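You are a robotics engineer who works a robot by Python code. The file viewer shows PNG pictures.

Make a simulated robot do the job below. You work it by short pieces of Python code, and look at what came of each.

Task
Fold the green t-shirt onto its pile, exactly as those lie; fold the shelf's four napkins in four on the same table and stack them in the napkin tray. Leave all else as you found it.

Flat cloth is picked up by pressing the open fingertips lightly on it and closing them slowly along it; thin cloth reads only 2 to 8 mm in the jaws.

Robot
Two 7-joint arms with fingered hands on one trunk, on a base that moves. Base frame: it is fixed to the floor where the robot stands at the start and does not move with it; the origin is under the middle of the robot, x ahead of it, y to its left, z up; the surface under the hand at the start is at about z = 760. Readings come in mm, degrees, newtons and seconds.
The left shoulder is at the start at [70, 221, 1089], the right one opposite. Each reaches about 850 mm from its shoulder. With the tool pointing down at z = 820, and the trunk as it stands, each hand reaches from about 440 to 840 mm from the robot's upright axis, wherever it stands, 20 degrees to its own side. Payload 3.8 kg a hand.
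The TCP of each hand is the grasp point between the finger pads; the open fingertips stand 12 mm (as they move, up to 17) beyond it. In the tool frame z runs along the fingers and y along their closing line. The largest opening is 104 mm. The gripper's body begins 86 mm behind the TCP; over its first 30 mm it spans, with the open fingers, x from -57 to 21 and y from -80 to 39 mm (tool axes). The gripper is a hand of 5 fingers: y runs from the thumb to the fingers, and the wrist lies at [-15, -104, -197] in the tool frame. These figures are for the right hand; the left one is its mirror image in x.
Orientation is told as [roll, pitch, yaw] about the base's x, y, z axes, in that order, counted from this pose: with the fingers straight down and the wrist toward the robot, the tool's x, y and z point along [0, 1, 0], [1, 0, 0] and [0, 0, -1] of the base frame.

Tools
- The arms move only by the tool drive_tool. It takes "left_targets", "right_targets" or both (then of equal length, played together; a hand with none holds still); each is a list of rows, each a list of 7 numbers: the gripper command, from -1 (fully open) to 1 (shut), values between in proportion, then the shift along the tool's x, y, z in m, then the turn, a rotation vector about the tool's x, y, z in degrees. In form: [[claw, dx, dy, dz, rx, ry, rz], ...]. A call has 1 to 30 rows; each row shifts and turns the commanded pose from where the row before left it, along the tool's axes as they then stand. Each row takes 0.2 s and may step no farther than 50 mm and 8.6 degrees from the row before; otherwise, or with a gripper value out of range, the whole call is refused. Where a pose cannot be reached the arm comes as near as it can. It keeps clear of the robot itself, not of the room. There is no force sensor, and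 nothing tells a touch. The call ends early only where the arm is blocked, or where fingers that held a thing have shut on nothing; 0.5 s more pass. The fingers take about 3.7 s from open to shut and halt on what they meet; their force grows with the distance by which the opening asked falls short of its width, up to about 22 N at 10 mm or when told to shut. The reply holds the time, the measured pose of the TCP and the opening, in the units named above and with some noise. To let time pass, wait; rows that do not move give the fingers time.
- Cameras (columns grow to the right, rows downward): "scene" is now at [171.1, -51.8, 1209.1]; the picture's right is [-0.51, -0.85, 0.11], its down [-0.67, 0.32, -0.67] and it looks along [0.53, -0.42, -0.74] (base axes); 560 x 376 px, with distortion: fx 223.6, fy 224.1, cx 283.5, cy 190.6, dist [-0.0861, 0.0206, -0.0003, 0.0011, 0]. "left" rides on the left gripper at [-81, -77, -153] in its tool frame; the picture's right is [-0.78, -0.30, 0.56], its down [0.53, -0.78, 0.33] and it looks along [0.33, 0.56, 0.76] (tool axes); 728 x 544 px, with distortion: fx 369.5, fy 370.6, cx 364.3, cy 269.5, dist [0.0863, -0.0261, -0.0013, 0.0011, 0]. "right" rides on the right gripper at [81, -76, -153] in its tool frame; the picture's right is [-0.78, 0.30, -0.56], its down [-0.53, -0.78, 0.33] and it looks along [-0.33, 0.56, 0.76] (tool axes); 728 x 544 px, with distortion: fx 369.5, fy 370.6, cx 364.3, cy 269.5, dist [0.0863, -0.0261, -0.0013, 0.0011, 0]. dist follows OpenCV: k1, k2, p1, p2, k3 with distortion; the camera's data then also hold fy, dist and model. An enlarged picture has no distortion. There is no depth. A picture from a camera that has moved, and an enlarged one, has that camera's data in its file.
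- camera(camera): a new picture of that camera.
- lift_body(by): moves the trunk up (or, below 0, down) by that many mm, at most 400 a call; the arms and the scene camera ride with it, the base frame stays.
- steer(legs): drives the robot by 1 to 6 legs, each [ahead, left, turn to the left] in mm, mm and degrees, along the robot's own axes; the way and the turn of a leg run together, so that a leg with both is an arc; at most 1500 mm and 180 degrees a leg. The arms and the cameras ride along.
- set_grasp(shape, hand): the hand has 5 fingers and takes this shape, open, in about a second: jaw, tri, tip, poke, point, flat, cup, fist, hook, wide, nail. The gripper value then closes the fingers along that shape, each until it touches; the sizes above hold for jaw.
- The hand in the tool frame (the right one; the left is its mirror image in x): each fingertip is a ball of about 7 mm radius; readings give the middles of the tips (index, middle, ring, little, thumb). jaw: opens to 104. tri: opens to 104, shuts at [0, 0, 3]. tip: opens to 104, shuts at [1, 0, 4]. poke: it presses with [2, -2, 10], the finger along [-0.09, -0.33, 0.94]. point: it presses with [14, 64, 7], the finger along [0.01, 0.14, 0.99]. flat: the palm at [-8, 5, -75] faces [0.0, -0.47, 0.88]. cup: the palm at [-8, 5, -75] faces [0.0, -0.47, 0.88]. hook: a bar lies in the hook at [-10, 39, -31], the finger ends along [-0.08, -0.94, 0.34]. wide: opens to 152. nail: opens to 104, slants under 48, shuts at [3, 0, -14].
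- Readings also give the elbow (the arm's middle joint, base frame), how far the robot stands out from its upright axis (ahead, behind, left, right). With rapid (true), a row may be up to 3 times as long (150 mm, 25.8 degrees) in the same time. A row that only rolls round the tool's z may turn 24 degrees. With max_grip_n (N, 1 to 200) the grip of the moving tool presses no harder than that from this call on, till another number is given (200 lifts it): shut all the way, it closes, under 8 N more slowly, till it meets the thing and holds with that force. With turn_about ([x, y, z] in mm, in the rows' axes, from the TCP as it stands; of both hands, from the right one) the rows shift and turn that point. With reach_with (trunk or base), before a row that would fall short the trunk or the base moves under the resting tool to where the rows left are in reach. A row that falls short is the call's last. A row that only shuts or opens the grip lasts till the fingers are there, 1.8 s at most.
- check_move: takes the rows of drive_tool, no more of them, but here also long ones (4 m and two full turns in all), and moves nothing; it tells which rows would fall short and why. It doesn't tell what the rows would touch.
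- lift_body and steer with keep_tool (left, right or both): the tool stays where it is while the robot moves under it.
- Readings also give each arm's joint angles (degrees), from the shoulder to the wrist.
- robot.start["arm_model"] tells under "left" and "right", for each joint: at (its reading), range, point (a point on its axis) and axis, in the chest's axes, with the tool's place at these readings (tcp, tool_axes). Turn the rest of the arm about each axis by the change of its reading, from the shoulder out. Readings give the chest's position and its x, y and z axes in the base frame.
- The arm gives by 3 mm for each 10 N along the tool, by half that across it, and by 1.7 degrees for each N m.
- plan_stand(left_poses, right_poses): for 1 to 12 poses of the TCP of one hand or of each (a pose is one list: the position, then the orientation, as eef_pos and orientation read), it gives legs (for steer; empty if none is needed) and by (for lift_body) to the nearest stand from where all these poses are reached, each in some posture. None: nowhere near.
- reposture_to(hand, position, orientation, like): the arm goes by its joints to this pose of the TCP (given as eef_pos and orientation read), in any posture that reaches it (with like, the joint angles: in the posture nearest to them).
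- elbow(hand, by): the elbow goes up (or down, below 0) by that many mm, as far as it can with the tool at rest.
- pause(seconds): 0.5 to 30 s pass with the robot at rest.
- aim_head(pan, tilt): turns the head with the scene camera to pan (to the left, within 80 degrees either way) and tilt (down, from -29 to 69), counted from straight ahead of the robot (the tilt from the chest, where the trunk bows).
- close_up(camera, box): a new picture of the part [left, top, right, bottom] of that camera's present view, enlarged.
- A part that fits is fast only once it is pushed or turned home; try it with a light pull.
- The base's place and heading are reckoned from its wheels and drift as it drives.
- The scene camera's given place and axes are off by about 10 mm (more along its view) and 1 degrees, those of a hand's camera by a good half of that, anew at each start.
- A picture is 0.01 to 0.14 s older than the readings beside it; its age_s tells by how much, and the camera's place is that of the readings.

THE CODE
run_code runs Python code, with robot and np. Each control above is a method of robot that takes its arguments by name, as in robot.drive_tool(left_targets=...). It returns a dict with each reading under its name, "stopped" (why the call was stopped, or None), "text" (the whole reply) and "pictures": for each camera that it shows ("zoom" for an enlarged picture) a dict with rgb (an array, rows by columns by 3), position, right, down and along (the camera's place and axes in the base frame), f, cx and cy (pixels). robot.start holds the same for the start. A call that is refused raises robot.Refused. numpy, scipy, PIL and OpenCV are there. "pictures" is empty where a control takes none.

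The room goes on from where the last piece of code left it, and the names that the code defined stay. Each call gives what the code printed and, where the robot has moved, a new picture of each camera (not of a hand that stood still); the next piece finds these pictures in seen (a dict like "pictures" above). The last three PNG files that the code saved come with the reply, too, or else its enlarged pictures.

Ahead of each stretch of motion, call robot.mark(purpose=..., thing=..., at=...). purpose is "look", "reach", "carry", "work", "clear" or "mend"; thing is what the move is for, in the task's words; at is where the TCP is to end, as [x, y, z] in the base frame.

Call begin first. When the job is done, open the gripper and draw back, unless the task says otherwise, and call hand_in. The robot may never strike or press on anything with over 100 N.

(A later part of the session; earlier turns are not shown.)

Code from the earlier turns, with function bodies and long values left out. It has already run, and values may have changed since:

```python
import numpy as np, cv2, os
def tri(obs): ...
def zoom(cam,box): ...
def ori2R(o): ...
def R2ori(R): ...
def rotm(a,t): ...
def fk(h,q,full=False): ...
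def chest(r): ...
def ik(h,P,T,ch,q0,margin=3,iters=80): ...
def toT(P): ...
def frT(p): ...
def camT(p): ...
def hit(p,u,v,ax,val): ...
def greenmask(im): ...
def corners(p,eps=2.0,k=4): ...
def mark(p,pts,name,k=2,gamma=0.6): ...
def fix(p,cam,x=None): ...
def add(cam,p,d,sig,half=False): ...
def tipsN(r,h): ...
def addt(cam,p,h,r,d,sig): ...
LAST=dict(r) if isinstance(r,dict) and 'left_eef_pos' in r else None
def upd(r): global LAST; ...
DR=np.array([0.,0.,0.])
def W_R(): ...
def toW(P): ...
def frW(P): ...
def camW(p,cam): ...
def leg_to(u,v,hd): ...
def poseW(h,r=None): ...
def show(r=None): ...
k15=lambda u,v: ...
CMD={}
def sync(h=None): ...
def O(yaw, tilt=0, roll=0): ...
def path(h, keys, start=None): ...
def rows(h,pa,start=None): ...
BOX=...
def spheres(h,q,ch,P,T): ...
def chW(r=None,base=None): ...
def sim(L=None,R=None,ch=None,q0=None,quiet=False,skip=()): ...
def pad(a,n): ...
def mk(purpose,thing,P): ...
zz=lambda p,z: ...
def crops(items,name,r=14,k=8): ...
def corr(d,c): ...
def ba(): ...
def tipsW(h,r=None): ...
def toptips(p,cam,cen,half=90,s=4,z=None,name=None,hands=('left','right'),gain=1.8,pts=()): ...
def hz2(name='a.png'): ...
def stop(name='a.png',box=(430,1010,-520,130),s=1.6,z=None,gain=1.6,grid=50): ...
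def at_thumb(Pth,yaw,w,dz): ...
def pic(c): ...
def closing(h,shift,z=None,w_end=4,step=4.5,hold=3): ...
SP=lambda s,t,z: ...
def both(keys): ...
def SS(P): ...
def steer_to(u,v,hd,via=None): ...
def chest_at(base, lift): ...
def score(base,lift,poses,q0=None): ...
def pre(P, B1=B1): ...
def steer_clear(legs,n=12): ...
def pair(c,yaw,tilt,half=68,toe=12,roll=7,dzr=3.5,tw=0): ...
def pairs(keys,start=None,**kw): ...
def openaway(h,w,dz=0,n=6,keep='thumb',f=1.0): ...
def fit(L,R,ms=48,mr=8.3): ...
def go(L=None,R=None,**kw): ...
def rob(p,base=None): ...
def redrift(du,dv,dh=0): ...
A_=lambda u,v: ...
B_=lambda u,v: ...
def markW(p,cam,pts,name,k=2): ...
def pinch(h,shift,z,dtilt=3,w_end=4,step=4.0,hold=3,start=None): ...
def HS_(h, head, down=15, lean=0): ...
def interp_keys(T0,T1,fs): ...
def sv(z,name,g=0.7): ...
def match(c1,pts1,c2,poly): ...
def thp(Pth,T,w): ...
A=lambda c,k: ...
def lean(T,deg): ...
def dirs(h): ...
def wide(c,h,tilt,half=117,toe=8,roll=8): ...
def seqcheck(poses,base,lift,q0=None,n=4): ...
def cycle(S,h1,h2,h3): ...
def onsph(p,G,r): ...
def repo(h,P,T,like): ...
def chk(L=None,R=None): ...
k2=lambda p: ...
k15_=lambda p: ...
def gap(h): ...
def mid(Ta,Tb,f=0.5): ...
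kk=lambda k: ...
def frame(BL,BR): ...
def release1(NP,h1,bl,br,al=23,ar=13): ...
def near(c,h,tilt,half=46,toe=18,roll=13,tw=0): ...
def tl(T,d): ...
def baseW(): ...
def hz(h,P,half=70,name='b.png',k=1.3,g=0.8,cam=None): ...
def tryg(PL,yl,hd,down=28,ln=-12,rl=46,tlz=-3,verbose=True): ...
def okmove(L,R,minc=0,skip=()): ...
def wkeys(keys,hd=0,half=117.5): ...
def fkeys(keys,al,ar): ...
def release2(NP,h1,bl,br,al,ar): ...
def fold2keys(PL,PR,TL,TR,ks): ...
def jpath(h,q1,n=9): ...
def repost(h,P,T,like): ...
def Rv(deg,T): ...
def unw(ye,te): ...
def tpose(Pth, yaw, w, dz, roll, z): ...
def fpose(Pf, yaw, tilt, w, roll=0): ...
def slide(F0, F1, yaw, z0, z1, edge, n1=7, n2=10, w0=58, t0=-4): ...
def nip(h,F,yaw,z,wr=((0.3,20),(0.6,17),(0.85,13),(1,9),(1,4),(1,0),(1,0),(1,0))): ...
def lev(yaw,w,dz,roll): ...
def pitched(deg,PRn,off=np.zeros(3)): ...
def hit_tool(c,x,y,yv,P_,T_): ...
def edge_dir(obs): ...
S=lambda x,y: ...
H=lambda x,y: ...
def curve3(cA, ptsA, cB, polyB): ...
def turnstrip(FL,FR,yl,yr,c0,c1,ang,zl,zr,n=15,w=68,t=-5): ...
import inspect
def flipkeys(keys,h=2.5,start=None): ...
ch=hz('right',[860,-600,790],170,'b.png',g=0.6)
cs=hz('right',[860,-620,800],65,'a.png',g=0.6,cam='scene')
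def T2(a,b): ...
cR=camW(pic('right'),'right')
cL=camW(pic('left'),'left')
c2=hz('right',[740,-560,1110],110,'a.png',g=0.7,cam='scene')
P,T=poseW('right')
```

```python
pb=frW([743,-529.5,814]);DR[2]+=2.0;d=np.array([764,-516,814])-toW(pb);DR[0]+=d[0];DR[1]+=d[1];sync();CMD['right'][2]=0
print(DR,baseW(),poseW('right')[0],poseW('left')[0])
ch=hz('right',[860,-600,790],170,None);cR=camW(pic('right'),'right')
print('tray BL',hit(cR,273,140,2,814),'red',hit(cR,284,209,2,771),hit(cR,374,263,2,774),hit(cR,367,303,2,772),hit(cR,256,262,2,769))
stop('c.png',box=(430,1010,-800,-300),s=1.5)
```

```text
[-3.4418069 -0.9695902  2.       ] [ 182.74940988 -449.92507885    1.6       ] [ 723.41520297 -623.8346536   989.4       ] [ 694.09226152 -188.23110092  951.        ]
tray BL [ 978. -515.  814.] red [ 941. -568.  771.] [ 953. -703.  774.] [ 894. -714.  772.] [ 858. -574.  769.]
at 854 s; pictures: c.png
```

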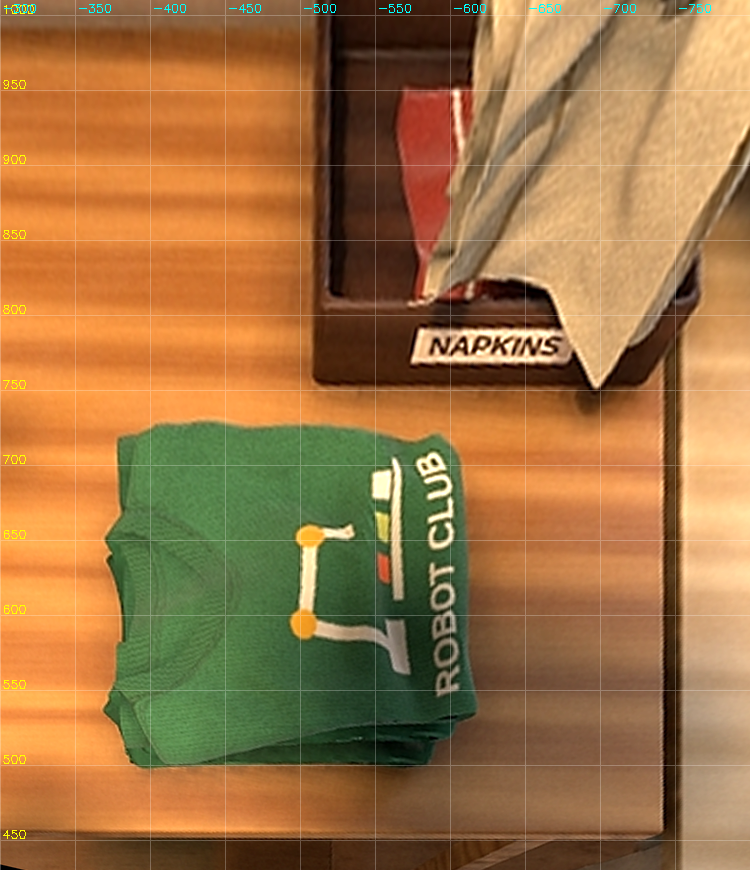

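```python
R=path('right',[(2,[714,-634,948],O(10,4,0),0),(2,[728,-646,905],O(18,1,0),0),(2,[772,-648,874],O(18,0,0),0),(2,[818,-648,853],O(17,3,0),0),(2,[852,-648,840],O(15,8,0),0),(2,[888,-648,825],O(14,10,0),0),(3,[915,-648,805],O(13,12,0),0)])
_,_,w=sim(None,R[1:]);print(w)
if okmove(None,R,minc=-30):
    pass
```

```text
ik {'left': (0, 0), 'right': (np.float64(0.2), 13)} near {('right', 'shelf'): (6, 5, 'wrist'), ('right', 'wall'): (22, 13, 'hand1'), ('right', 'lip'): (5, 5, 'wrist')} {'left': [56, 89, -48, 133, 47, -41, 54], 'right': [59, 31, -40, 70, 39, -49, 12]}
{('left', 'shelf'): (44, 13, 'hand3'), ('left', 'sideL'): (51, 13, 'hand3'), ('left', 'sideR'): (732, 13, 'hand10'), ('left', 'wall'): (256, 0, 'hand1'), ('left', 'table'): (205, 0, 'hand4'), ('left', 'brk'): (125, 13, 'hand0'), ('left', 'pile'): (228, 0, 'hand4'), ('left', 'trayF'): (361, 13, 'hand0'), ('left', 'trayL'): (359, 0, 'hand0'), ('left', 'trayR'): (560, 0, 'hand0'), ('left', 'trayB'): (438, 0, 'hand0'), ('left', 'lip'): (42, 0, 'hand3'), ('right', 'shelf'): (6, 5, 'wrist'), ('right', 'sideL'): (432, 0, 'hand10'), ('right', 'sideR'): (208, 6, 'wrist'), ('right', 'wall'): (22, 13, 'hand1'), ('right', 'table'): (69, 13, 'hand4'), ('right', 'brk'): (354, 12, 'hand10'), ('right', 'pile'): (101, 4, 'hand4'), ('right', 'trayF'): (63, 8, 'hand4'), ('right', 'trayL'): (116, 13, 'hand0'), ('right', 'trayR'): (58, 13, 'hand1'), ('right', 'trayB'): (40, 13, 'hand1'), ('right', 'lip'): (5, 5, 'wrist'), 'arms': (285, 0, 'hand10', 'hand10')}
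ik {'left': (0, 0), 'right': (np.float64(0.2), 14)} near {('right', 'shelf'): (-1, 0, 'hand3'), ('right', 'wall'): (22, 14, 'hand1'), ('right', 'lip'): (-1, 0, 'hand3')} {'left': [56, 89, -48, 133, 47, -41, 54], 'right': [59, 31, -40, 70, 39, -49, 12]}
15 ['every row is in reach']
at 854 s; pictures: scene
```

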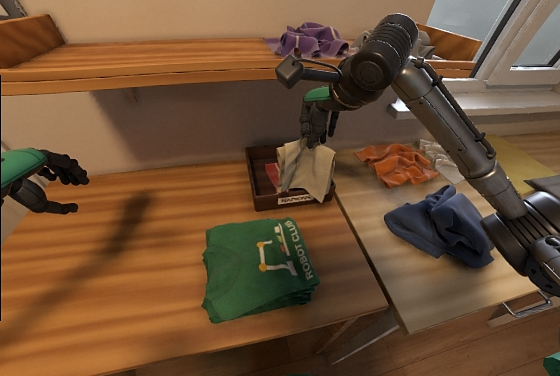

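```python
R=path('right',[(2,[710,-634,948],O(10,4,0),0),(2,[726,-646,903],O(18,2,0),0),(2,[770,-648,870],O(18,3,0),0),(2,[816,-648,849],O(17,6,0),0),(2,[852,-648,838],O(15,9,0),0),(2,[888,-648,824],O(14,11,0),0),(3,[915,-648,805],O(13,12,0),0)])
_,_,w=sim(None,R[1:])
if w[('right','lip')][0]>=12 and okmove(None,R,minc=-3):
    mk('carry','beige napkin',R[-1][0]);go(None,R);print(gap('right'))
    ch=hz('right',[860,-640,785],250,'b.png',g=0.6);cs=hz('right',[860,-620,800],60,'a.png',g=0.6,cam='scene')
```

```text
ik {'left': (0, 0), 'right': (np.float64(0.2), 13)} near {('right', 'shelf'): (20, 0, 'hand3'), ('right', 'wall'): (22, 13, 'hand1'), ('right', 'lip'): (20, 6, 'wrist')} {'left': [56, 89, -48, 133, 47, -41, 54], 'right': [59, 31, -40, 70, 39, -49, 12]}
ik {'left': (0, 0), 'right': (np.float64(0.2), 14)} near {('right', 'shelf'): (-1, 0, 'hand3'), ('right', 'wall'): (22, 14, 'hand1'), ('right', 'lip'): (-1, 0, 'hand3')} {'left': [56, 89, -48, 133, 47, -41, 54], 'right': [59, 31, -40, 70, 39, -49, 12]}
15 ['every row is in reach']
right at [ 914.9 -647.9  805.5] off [-0.1  0.1  0.5] 0.1 w 2.4
[15.6 16.3]
at 858 s; pictures: scene, right, b.png, a.png
```

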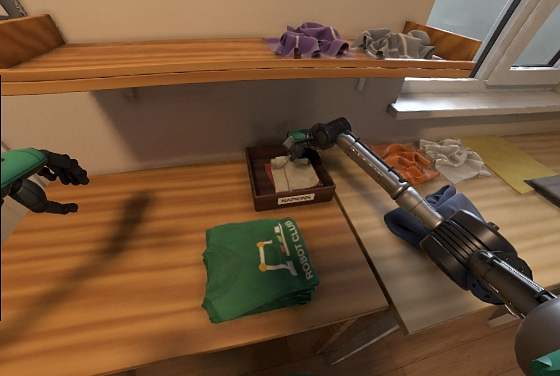

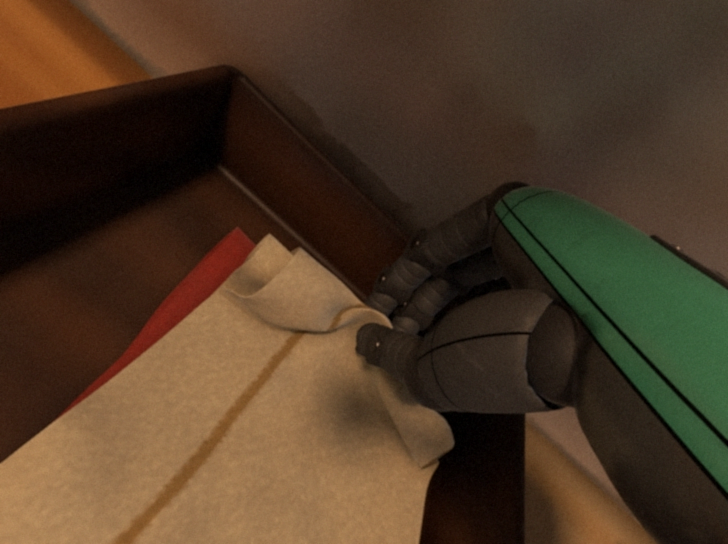

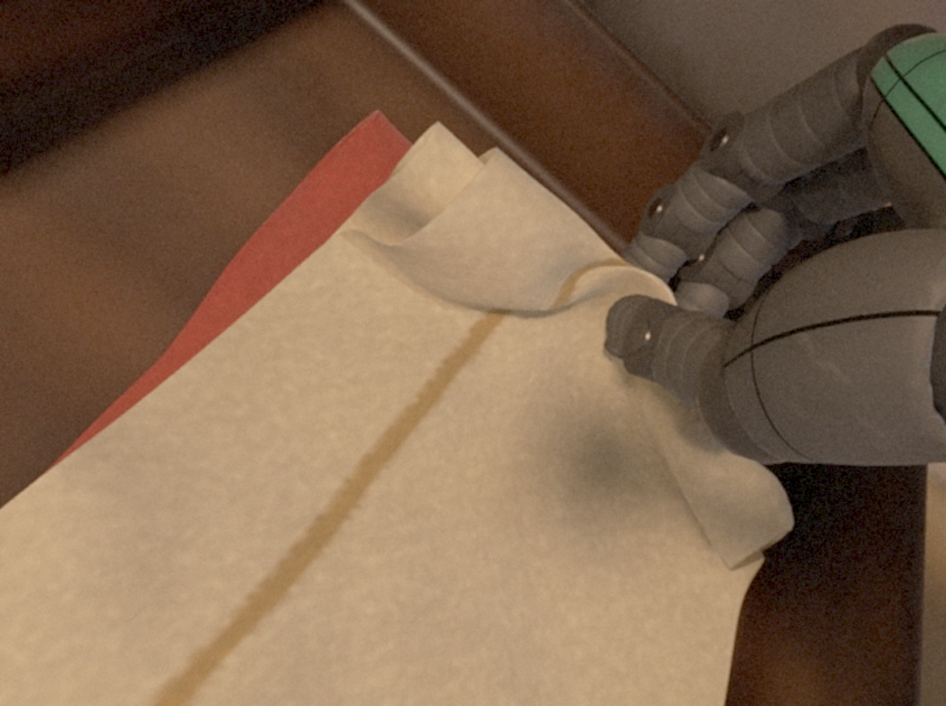

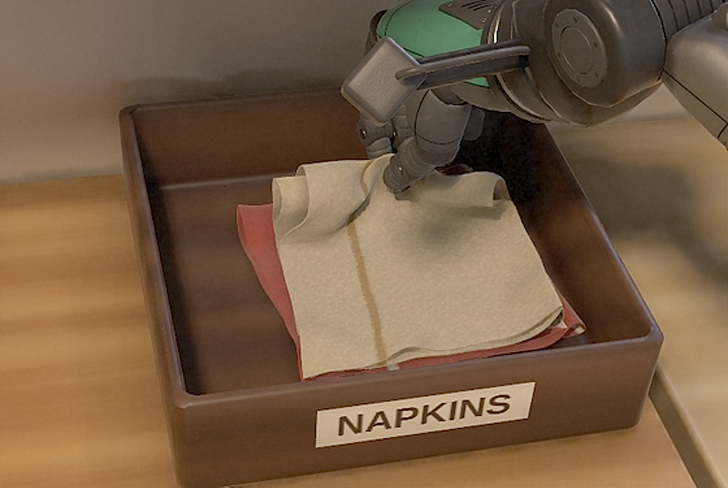

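```python
for n,a,b in [('TL2',(274,179),(437,123)),('TL',(300,166),(496,149)),('TR',(500,175),(790,505)),('TRlow',(493,205),(730,567)),('bend L',(276,243),(342,233)),('stripe bend',(350,226),(500,314)),('redBL',(237,206),(378,111))]: print(n,T2(a,b))
print([hit(cs,x/1.3,y/1.3,2,774).round() for x,y in [(304,378),(386,362),(560,312),(585,328)]])
print(tipsW('right').round())
```

```text
TL2 (array([ 912. , -580.2,  811.1]), [2.4, 2.4])
TL (array([ 911.6, -593.6,  817.9]), [2.4, 2.4])
TR (array([ 906.4, -704.2,  801.2]), [1.2, 1.2])
TRlow (array([ 883.8, -693.2,  799.3]), [0.5, 0.5])
bend L (array([ 899.6, -579.8,  776.6]), [1.0, 1.0])
stripe bend (array([ 921.1, -625. ,  763.9]), [1.4, 1.4])
redBL (array([ 930.4, -563.9,  780.8]), [2.3, 2.3])
[array([ 802., -575.,  774.]), array([ 805., -617.,  774.]), array([ 824., -713.,  774.]), array([ 811., -722.,  774.])]
[[ 929. -638.  806.]
 [ 926. -657.  803.]
 [ 927. -674.  805.]
 [ 930. -688.  819.]
 [ 915. -645.  805.]]
at 858 s; pictures: none, as the robot has not moved
```

```python
R=path('right',[(2,[926,-647,799],O(14,11,0),0),(1,[931,-647,795],O(14,10,0),0),(3,[935,-647,796],O(14,9,0),18),(2,[941,-647,800],O(14,9,0),22),(2,[938,-647,826],O(13,10,0),22),(2,[912,-645,850],O(11,13,0),22),(3,[825,-630,880],O(6,16,0),26)])
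_,_,w=sim(None,R)
if w[('right','lip')][0]>=8 and w[('right','wall')][0]>-12 and okmove(None,R,minc=-12):
    mk('carry','beige napkin',R[2][0]);go(None,R[:3])
    mk('clear','beige napkin',R[-1][0]);go(None,R[3:])
    ch=hz('right',[880,-640,785],250,'b.png',g=0.6);cs=hz('right',[860,-620,800],60,'a.png',g=0.6,cam='scene')
```

```text
ik {'left': (0, 0), 'right': (np.float64(0.3), 1)} near {('right', 'shelf'): (13, 13, 'wrist'), ('right', 'wall'): (-7, 7, 'hand1'), ('right', 'trayB'): (26, 4, 'hand1'), ('right', 'lip'): (12, 13, 'wrist')} {'left': [56, 89, -48, 133, 47, -41, 54], 'right': [49, 42, -36, 105, 27, -66, 36]}
ik {'left': (0, 0), 'right': (np.float64(0.3), 1)} near {('right', 'shelf'): (13, 13, 'wrist'), ('right', 'wall'): (-7, 7, 'hand1'), ('right', 'trayB'): (26, 4, 'hand1'), ('right', 'lip'): (12, 13, 'wrist')} {'left': [56, 89, -48, 133, 47, -41, 54], 'right': [49, 42, -36, 105, 27, -66, 36]}
15 ['every row is in reach']
right at [ 930.6 -647.2  795.7] off [-0.4 -0.2  0.7] 0.1 w 2.4
right at [ 825.6 -629.6  880.1] off [0.6 0.4 0.1] 0.2 w 24.2
at 862 s; pictures: scene, right, b.png, a.png
```

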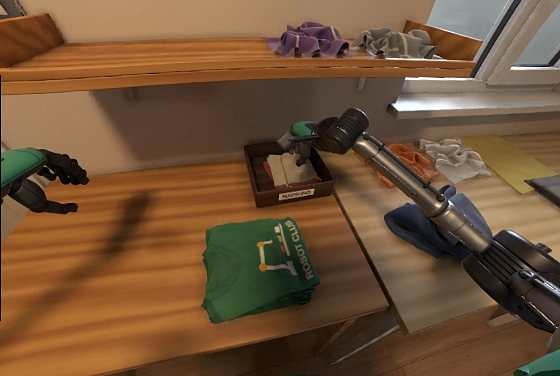

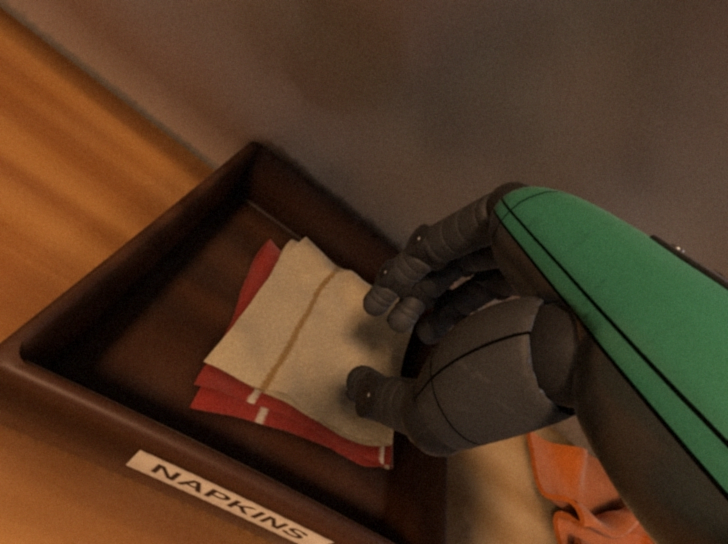

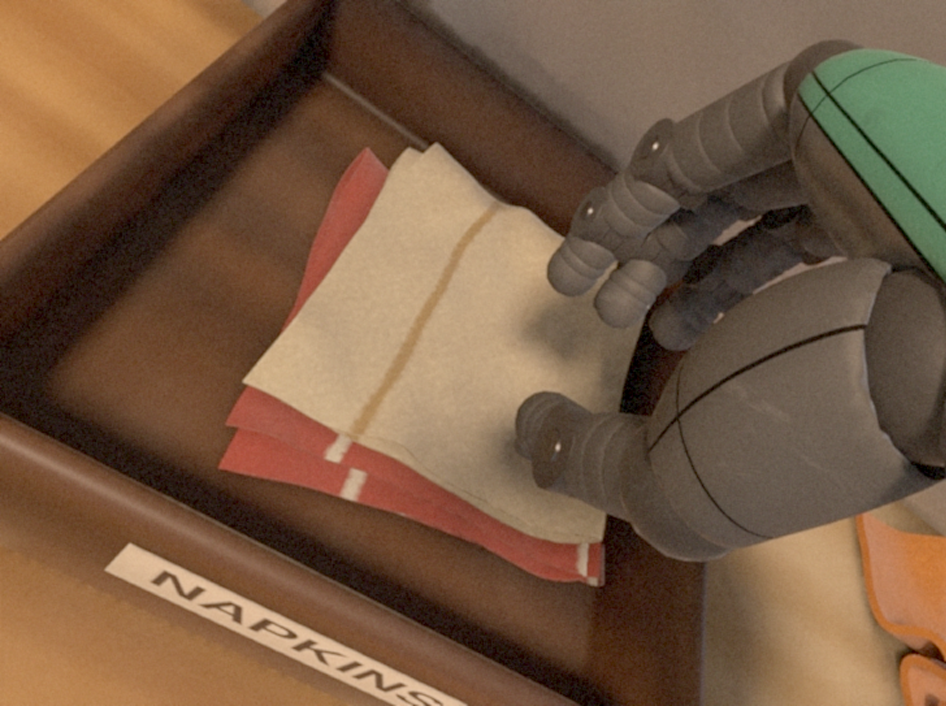

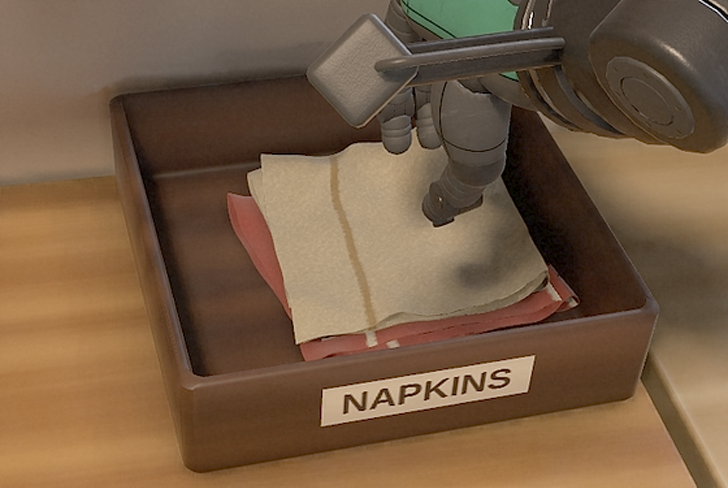

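```python
cR=camW(pic('right'),'right')
def T3(a,b): return tri([(cs,a[0]/1.3,a[1]/1.3),(cR,b[0],b[1])])
print('FLin',T3((197,376),(20,352)),'BLin',T3((124,101),(257,147)))
print([hit(cs,x/1.3,y/1.3,2,814).round() for x,y in [(197,376),(124,101),(647,305)]],hit(cR,20,352,2,814),hit(cR,257,147,2,814))
for n,a,b in [('beigeBL',(261,154),(436,143)),('beigeFL',(295,343),(244,381)),('beigeFR',(547,270),(603,540)),('stripeB',(334,160),(497,203)),('redFL',(301,346),(226,425)),('redBL',(228,194),(367,148)),('redFR',(578,303),(603,584))]: print(n,T2(a,b))
```

```text
FLin (array([ 773.8, -519.4,  817.6]), [2.3, 2.3]) BLin (array([ 969.5, -512.9,  827.3]), [1.7, 1.7])
[array([ 775., -522.,  814.]), array([ 986., -514.,  814.]), array([ 784., -734.,  814.])] [ 777. -516.  814.] [ 993. -509.  814.]
beigeBL (array([ 978.4, -586.3,  778.4]), [2.2, 2.2])
beigeFL (array([ 835.9, -577.4,  765.9]), [0.8, 0.8])
beigeFR (array([ 841. , -709.6,  791.4]), [1.8, 1.8])
stripeB (array([1049.7, -646.1,  713.1]), [2.4, 2.4])
redFL (array([ 810.9, -577. ,  787.7]), [1.5, 1.5])
redBL (array([ 953. , -562.8,  772.6]), [2.4, 2.4])
redFR (array([ 841.5, -731.6,  765.2]), [2.2, 2.2])
at 862 s; pictures: none, as the robot has not moved
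```

```python
BOX['trayF']=([765,-742,754],[782,-505,814]);BOX['trayB']=([982,-742,754],[998,-500,814]);BOX['trayL']=([765,-518,754],[998,-500,814]);BOX['trayR']=([765,-744,754],[998,-725,814])
R=path('right',[(3,[735,-640,912],O(4,20,0),30),(4,[655,-670,965],O(4,25,0),40)])
L=path('left',[(7,[640,-290,965],O(-5,25,-2),40)])
if okmove(L,R,minc=8):
    mk('clear','beige napkin',R[-1][0]);go(L,R)
    for h in CMD:
        S_=spheres(h,LAST[h+'_joint angles'],chW(),*poseW(h));print(h,max(p[0]+r for p,r,n in S_))
```

```text
ik {'left': (np.float64(33.6), 6), 'right': (np.float64(31.2), 6)} near {} {'left': [76, 68, -63, 141, 38, -72, 67], 'right': [30, 82, -16, 141, 42, -61, 58]}
7 ['left hand would fall short: row 5, 6, 7 (row 5: joint 4 at its end (1 is at the shoulder); short by 13.0 mm and 1.0 degrees; the last pose is in reach with the trunk moved by 50.0 mm; with reach_with the robot looks for a place from which the rows are in reach)', 'right hand would fall short: row 6, 7 (row 6: joint 4 at its end (1 is at the shoulder); short by 7.0 mm and 0.0 degrees; the last pose is in reach with the trunk moved by 50.0 mm; with reach_with the robot looks for a place from which the rows are in reach)']
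NOT RUN
at 862 s; pictures: scene
```

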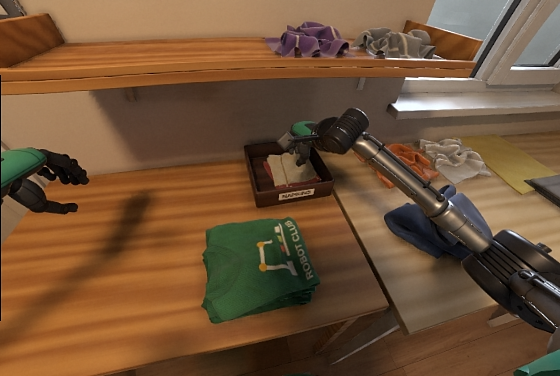

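```python
R=path('right',[(3,[735,-640,908],O(4,15,0),30),(4,[662,-665,962],O(2,12,0),40)])
L=path('left',[(7,[658,-215,958],O(-5,12,-2),40)])
if okmove(L,R,minc=8):
    mk('clear','beige napkin',R[-1][0]);go(L,R)
    mx=[]
    for h in CMD:
        S_=spheres(h,LAST[h+'_joint angles'],chW(),*poseW(h));mx.append(max(p[0]+r for p,r,n in S_))
    print(mx,LAST['chest axes'],LAST['trunk travel left (down, up)'])
```

```text
ik {'left': (np.float64(0.0), 6), 'right': (np.float64(0.0), 6)} near {} {'left': [61, 82, -45, 138, 54, -64, 54], 'right': [36, 65, -16, 141, 44, -84, 51]}
7 ['every row is in reach']
left at [ 659.5 -215.5  957.7] off [ 1.5 -0.5 -0.3] 0.3 w 40.4
right at [ 661.7 -664.4  961.6] off [-0.3  0.6 -0.4] 0.4 w 38.4
[np.float64(716.2604457833806), np.float64(716.3895735499345)] [[0.9342, -0.3051, -0.185], [0.3104, 0.9506, 0.0], [0.1759, -0.0574, 0.9827]] [-191.0, 266.0]
at 865 s; pictures: scene, right, left
```

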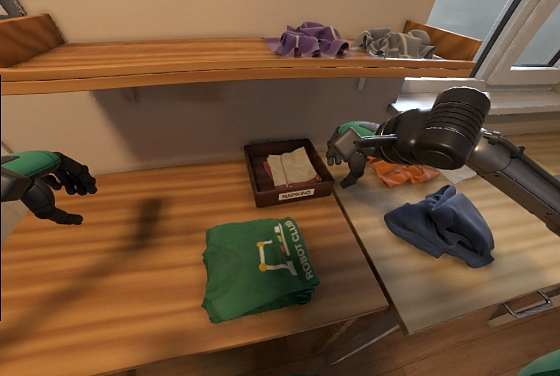

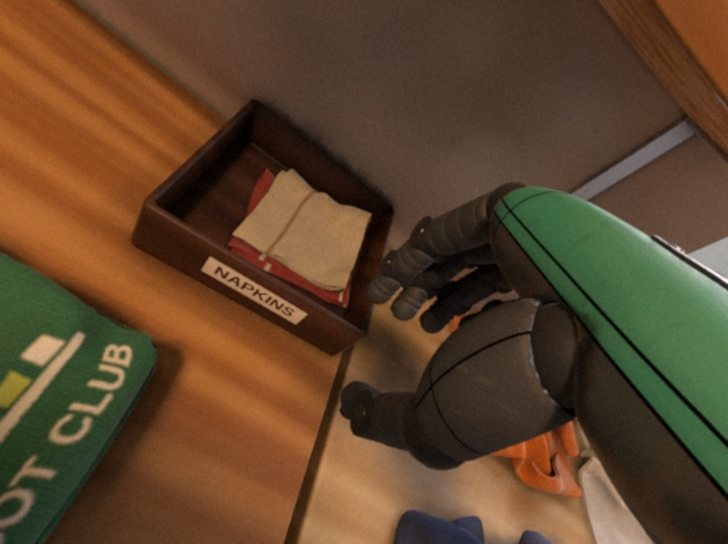

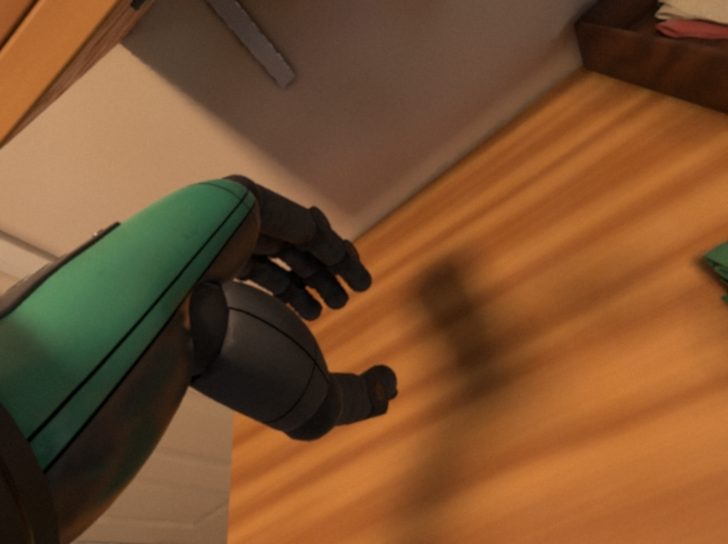

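```python
mk('reach','purple napkin',[662,-665,1182]);upd(robot.lift_body(by=220));sync();print(CMD['left'][0],CMD['right'][0],LAST['chest position'])
cs=hz('right',[850,-660,1140],62,'a.png',g=0.75,cam='scene',k=1.7)
```

```text
[ 659.1008493  -215.76437299 1176.1       ] [ 661.84715127 -664.9713162  1180.8       ] [0.2, -478.9, 1340.5]
at 868 s; pictures: scene, right, left, a.png
```

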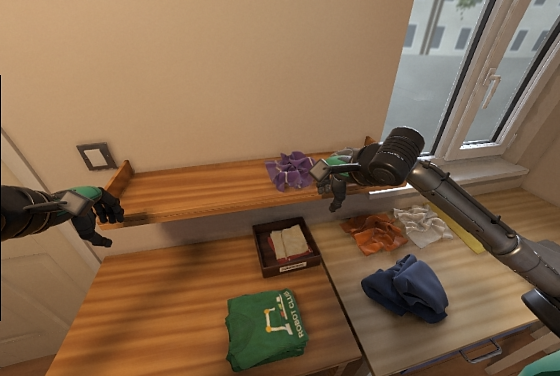

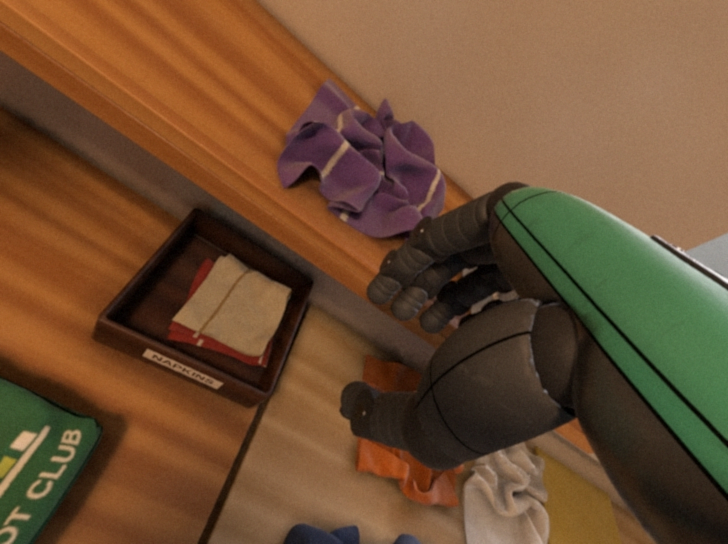

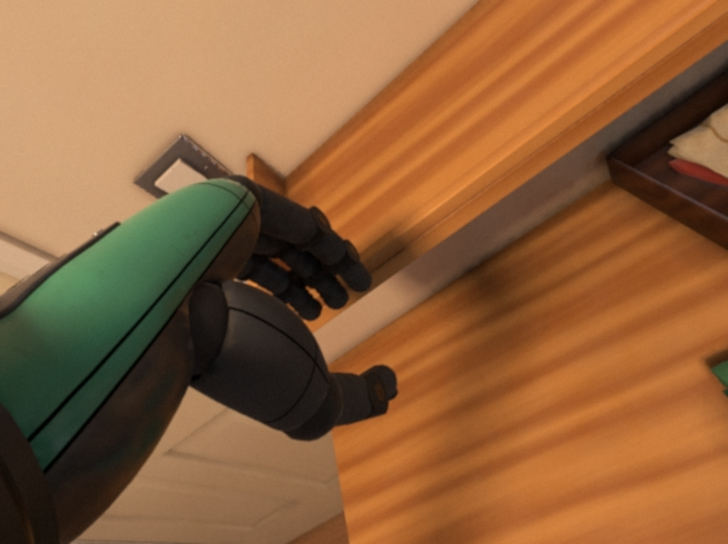

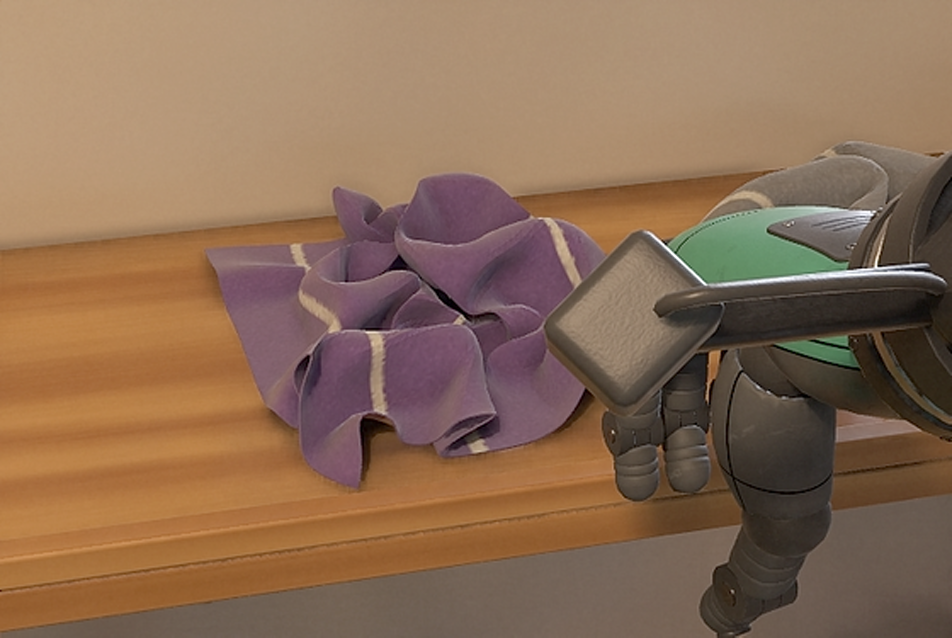

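```python
cs=hz('right',[850,-655,1140],36,'a.png',g=0.7,cam='scene',k=1.8)
ch=hz('right',[850,-655,1140],115,'b.png',g=0.6,k=1.4)
```

```text
at 868 s; pictures: a.png, b.png
```

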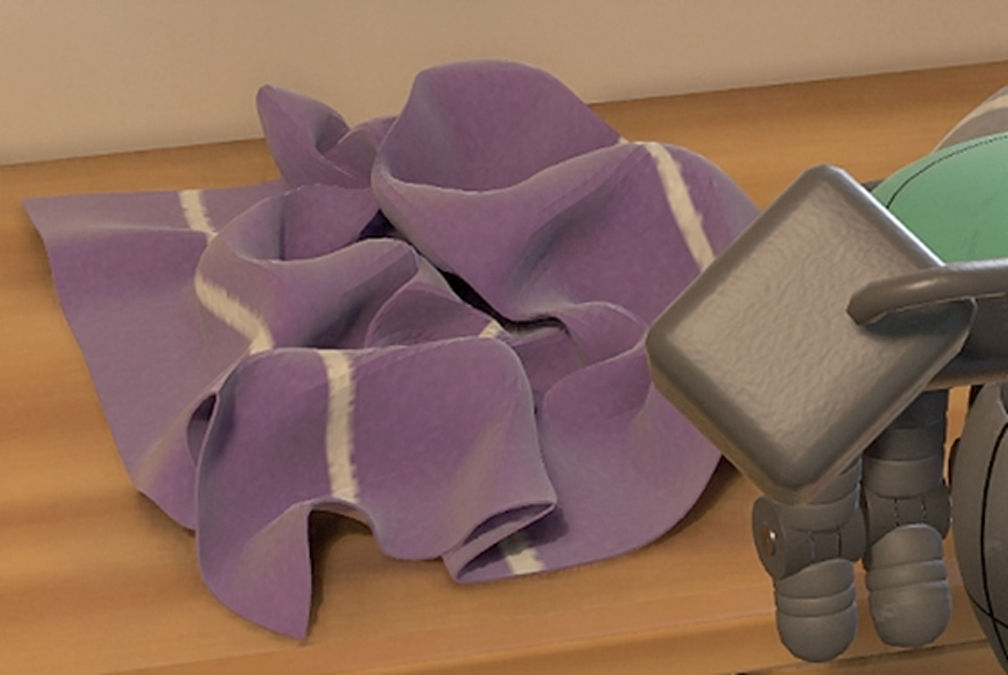

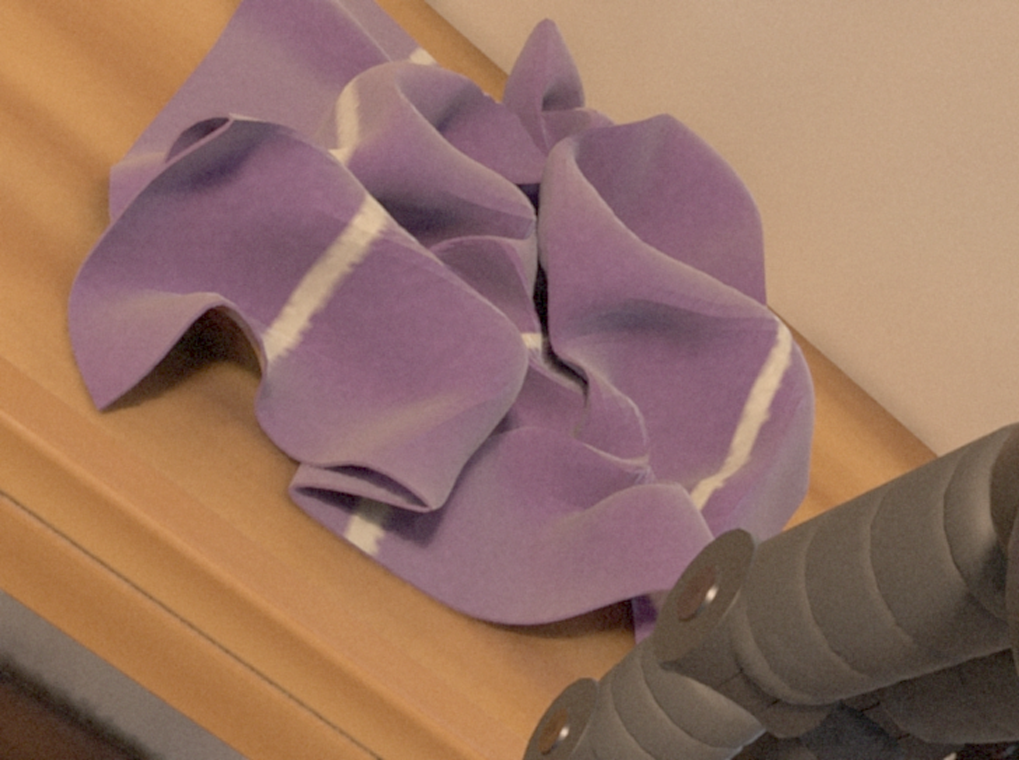

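```python
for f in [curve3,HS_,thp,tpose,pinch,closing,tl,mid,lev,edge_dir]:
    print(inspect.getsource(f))
def TT(a,b,ks=1.8,kh=1.4): return tri([(cs,a[0]/ks,a[1]/ks),(ch,b[0]/kh,b[1]/kh)])
for n,a,b in [('corner',(303,637),(102,410)),('arch',(312,506),(215,298)),('stripe edge',(345,500),(268,358)),('stripe top',(337,352),(375,212)),('mid stripe',(530,573),(365,547)),('back corner up',(264,88),(546,20)),('left ridge',(222,390),(232,118)),('Z right',(556,503),(432,511)),('Z left',(443,556),(291,488))]: print(n,TT(a,b))
```

```text
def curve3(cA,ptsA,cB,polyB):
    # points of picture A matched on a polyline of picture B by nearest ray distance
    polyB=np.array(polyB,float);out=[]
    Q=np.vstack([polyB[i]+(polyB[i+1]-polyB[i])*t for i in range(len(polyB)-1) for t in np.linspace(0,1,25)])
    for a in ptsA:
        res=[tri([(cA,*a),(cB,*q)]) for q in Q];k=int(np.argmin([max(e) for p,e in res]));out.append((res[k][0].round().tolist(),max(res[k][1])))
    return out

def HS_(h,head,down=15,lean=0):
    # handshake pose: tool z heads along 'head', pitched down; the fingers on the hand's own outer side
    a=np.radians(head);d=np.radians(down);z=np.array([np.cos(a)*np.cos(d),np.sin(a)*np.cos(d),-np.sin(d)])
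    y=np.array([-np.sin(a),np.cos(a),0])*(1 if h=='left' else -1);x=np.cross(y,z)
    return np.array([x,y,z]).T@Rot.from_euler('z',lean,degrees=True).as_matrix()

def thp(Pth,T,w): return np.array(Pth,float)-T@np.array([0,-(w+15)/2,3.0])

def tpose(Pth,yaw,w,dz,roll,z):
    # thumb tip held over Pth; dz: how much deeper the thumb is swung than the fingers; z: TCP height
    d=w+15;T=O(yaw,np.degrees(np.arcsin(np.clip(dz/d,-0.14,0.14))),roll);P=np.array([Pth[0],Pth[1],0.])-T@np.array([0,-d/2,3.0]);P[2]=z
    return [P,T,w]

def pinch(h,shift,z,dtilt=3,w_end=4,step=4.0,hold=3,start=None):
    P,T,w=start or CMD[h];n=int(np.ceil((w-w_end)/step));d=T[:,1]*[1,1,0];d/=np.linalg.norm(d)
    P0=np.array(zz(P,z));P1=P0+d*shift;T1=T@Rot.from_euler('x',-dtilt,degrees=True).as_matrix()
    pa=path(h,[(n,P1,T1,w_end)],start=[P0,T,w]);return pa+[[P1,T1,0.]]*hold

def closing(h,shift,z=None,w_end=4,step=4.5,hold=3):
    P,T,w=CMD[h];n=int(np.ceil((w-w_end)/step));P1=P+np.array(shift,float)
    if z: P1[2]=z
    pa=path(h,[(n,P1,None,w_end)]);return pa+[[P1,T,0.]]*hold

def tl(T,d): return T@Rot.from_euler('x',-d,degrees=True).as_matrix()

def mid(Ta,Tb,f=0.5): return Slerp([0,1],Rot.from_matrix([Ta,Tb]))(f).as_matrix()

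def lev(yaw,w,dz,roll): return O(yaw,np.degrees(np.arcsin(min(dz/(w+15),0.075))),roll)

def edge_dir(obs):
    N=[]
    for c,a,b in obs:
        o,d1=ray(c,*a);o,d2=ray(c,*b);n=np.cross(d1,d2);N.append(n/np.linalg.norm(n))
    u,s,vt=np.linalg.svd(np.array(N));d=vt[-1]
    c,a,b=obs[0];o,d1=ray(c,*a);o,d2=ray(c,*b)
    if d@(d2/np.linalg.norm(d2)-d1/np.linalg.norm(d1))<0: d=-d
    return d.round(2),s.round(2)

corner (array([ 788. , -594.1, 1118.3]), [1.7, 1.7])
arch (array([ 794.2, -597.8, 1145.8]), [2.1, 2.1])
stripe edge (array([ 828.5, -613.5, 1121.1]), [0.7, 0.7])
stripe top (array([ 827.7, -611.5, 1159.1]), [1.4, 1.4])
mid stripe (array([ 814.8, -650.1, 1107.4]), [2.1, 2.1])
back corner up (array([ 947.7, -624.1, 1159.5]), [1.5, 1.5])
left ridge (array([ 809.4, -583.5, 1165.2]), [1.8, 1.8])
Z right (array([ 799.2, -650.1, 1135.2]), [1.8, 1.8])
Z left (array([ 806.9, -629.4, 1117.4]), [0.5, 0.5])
at 868 s; pictures: none, as the robot has not moved
```

```python
print('corner',hit(ch,102/1.4,410/1.4,2,1121.5),hit(cs,303/1.8,637/1.8,2,1121.5),'mid stripe',hit(ch,365/1.4,547/1.4,2,1121.5),hit(cs,530/1.8,573/1.8,2,1121.5))
TA=HS_('left',-78,48,0)
L=path('left',[(3,[690,-290,1215],mid(CMD['left'][1],TA,0.33),36),(3,[745,-400,1225],mid(CMD['left'][1],TA,0.7),30),(4,[778,-515,1200],TA,24)])
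if okmove(L,None,minc=10):
    mk('reach','purple napkin',L[-1][0]);go(L,None)
    cl=hz('left',[800,-590,1145],130,'a.png',g=0.6,k=1.4);ch=hz('right',[800,-595,1145],80,'b.png',g=0.6,k=1.4)
```

```text
corner [ 787. -594. 1122.] [ 781. -593. 1122.] mid stripe [ 800. -646. 1122.] [ 792. -643. 1122.]
ik {'left': (np.float64(0.0), 9), 'right': (0, 0)} near {} {'left': [56, 12, -46, 89, 32, -68, 76], 'right': [30, 54, -20, 130, 36, -85, 43]}
10 ['every row is in reach']
left at [ 777.4 -514.5 1202.4] off [-0.6  0.5  2.4] 0.4 w 25.0
at 870 s; pictures: scene, left, a.png, b.png
```

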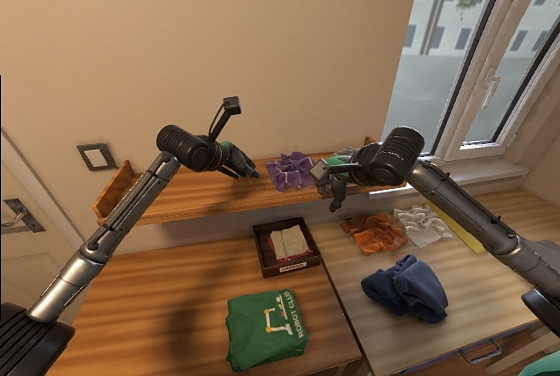

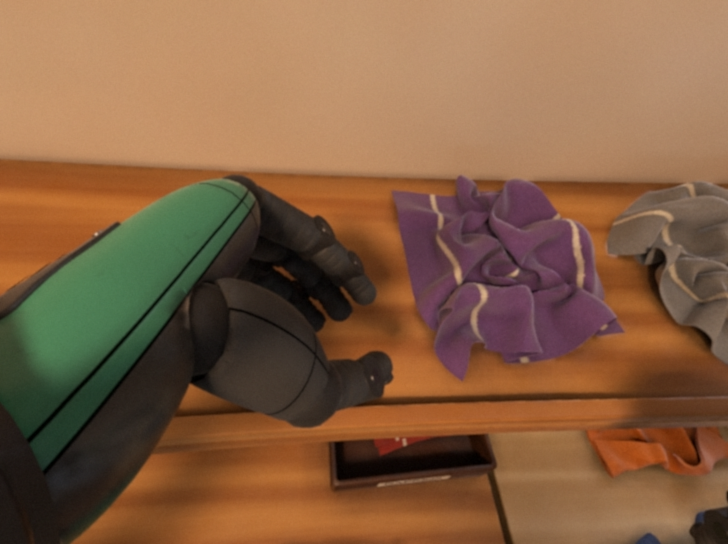

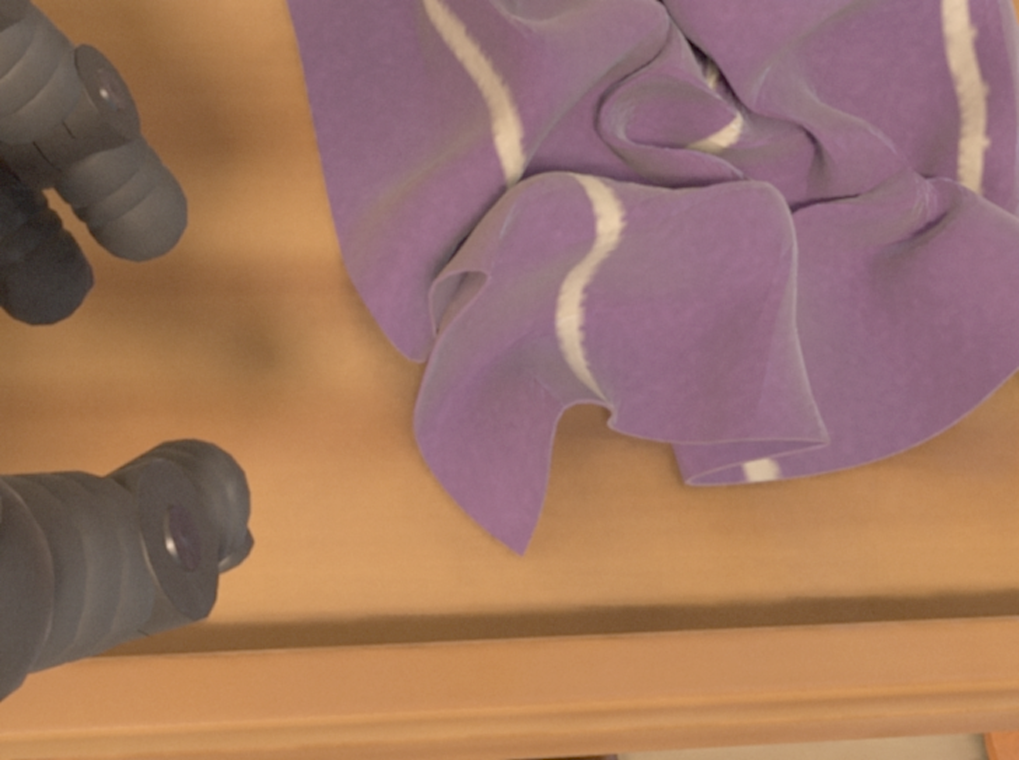

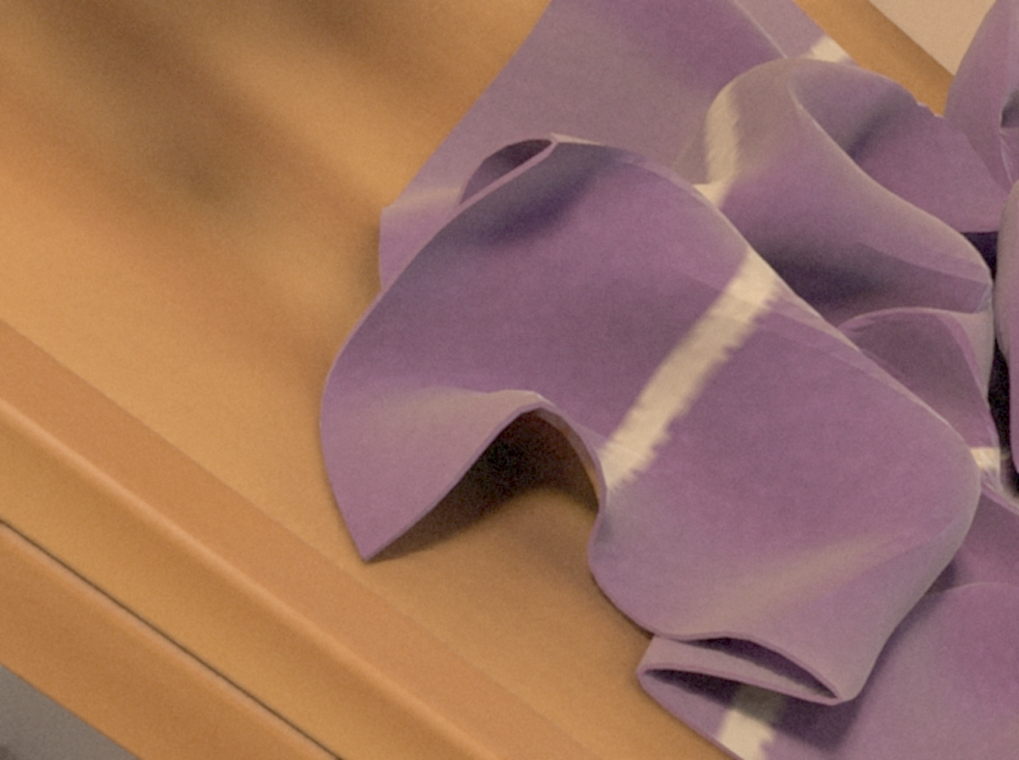

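```python
def TH(a,b): return tri([(cl,a[0]/1.4,a[1]/1.4),(ch,b[0]/1.4,b[1]/1.4)])
for n,a,b in [('corner',(523,554),(365,560)),('stripe edge',(606,400),(606,478)),('loop top',(489,275),(556,143)),('Z right',(828,442),(845,700)),('Z left',(686,485),(637,675)),('stripe top',(597,182),(765,262))]: print(n,TH(a,b))
k=1/1.4
print('left edge',curve3(cl,np.array([(480,525),(440,480),(417,425),(424,370),(445,330),(470,300)])*k,ch,np.array([(365,560),(335,490),(321,420),(333,360),(380,295),(440,230),(500,185),(556,143)])*k))
print('right edge',curve3(cl,np.array([(540,510),(550,460),(560,415),(580,403),(612,425),(680,443)])*k,ch,np.array([(365,560),(430,505),(490,440),(535,402),(580,430),(606,490),(592,560),(650,632),(740,640)])*k))
cL=camW(pic('left'),'left');print(hit(cL,622,332,2,1125),hit(cL,393,192,2,1122))
c3=hz('left',hit(cL,600,315,2,1125),50,'a.png',g=0.6,k=1.2);c4=hz('left',hit(cL,440,205,2,1125),62,'b.png',g=0.6,k=1.2)
```

```text
corner (array([ 777.6, -592.1, 1127.3]), [1.4, 1.4])
stripe edge (array([ 799.8, -608.9, 1140.6]), [1.8, 1.8])
loop top (array([ 811.2, -582.6, 1164.5]), [1.8, 1.8])
Z right (array([ 789.5, -645.9, 1143.2]), [1.8, 1.8])
Z left (array([ 788.6, -625.4, 1128.5]), [1.6, 1.6])
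stripe top (array([ 834.9, -610.8, 1157. ]), [1.5, 1.5])
left edge [([778.0, -580.0, 1139.0], 0.9), ([791.0, -580.0, 1129.0], 1.4), ([805.0, -580.0, 1119.0], 0.1), ([808.0, -577.0, 1135.0], 0.1), ([810.0, -579.0, 1146.0], 0.1), ([811.0, -581.0, 1154.0], 0.0)]
right edge [([783.0, -594.0, 1130.0], 0.0), ([790.0, -596.0, 1136.0], 0.0), ([796.0, -597.0, 1142.0], 0.0), ([795.0, -598.0, 1148.0], 0.0), ([789.0, -601.0, 1152.0], 0.0), ([794.0, -622.0, 1133.0], 0.0)]
[ 813. -727. 1125.] [ 972. -570. 1122.]
at 870 s; pictures: a.png, b.png
```

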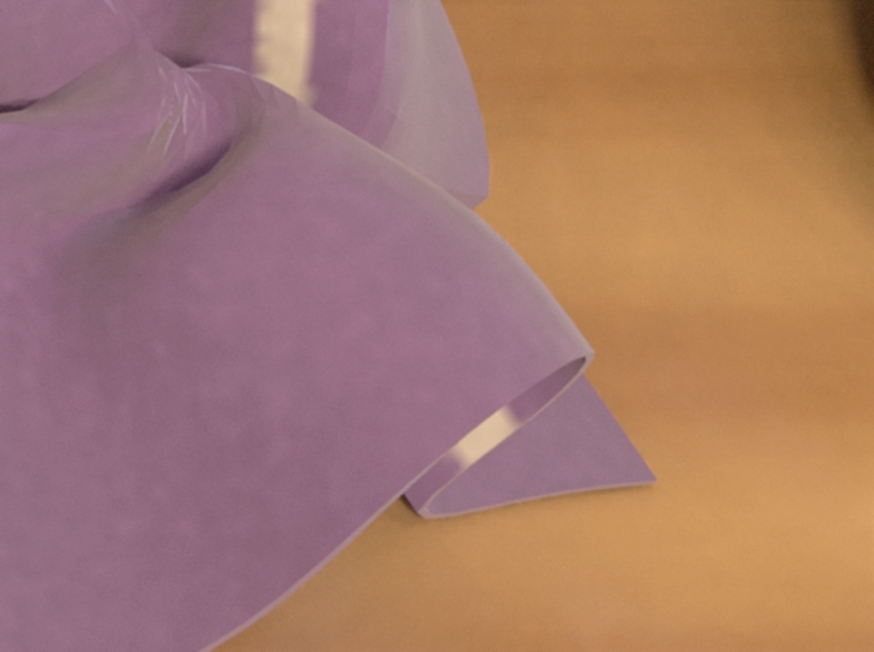

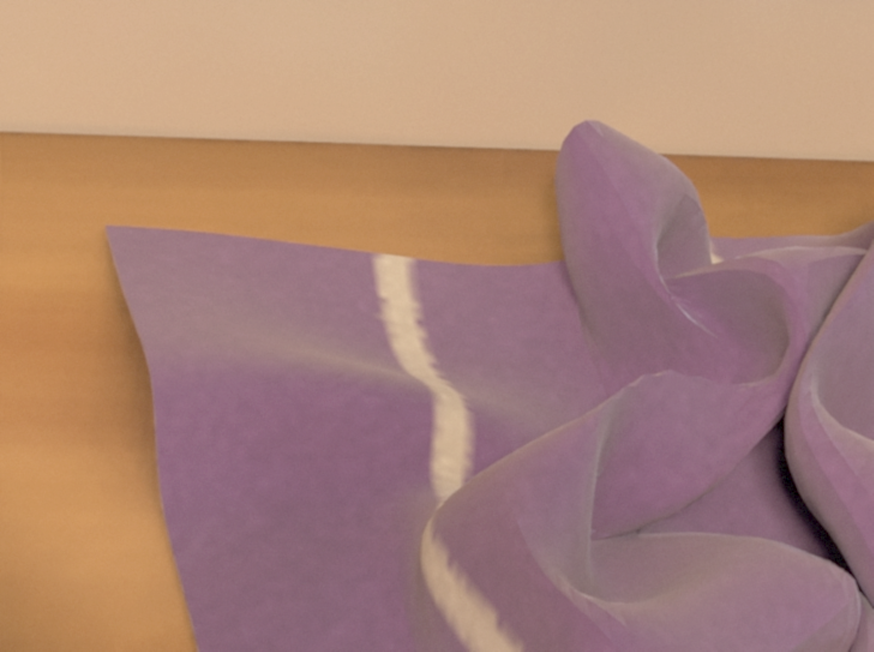

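```python
TG=O(78,25,-15);w0=28
Pp=thp([773,-611,1152],TG,w0)
R=path('right',[(4,[700,-650,1205],mid(CMD['right'][1],TG,0.42),34),(4,[755,-615,1198],mid(CMD['right'][1],TG,0.85),30),(3,Pp,TG,w0)])
print(Pp)
if okmove(None,R,minc=5):
    mk('reach','purple napkin',R[-1][0]);go(None,R);print(tipsW('right').round(1))
    cl=hz('left',[790,-595,1140],110,'a.png',g=0.6,k=1.4);ch=hz('right',[790,-595,1140],130,'b.png',g=0.6,k=1.4)
```

```text
[ 776.03717816 -592.97664761 1163.71257092]
ik {'left': (0, 0), 'right': (np.float64(0.1), 3)} near {} {'left': [56, 12, -45, 89, 32, -68, 76], 'right': [46, 36, -26, 81, 93, -67, -63]}
11 ['every row is in reach']
right at [ 776.1 -591.8 1165.1] off [0.1 1.2 1.4] 0.3 w 28.0
[[ 776.3 -571.2 1168.8]
 [ 792.  -574.1 1173.2]
 [ 805.2 -580.8 1180.7]
 [ 816.3 -587.8 1195.8]
 [ 772.8 -610.2 1153.4]]
at 873 s; pictures: scene, right, a.png, b.png
```

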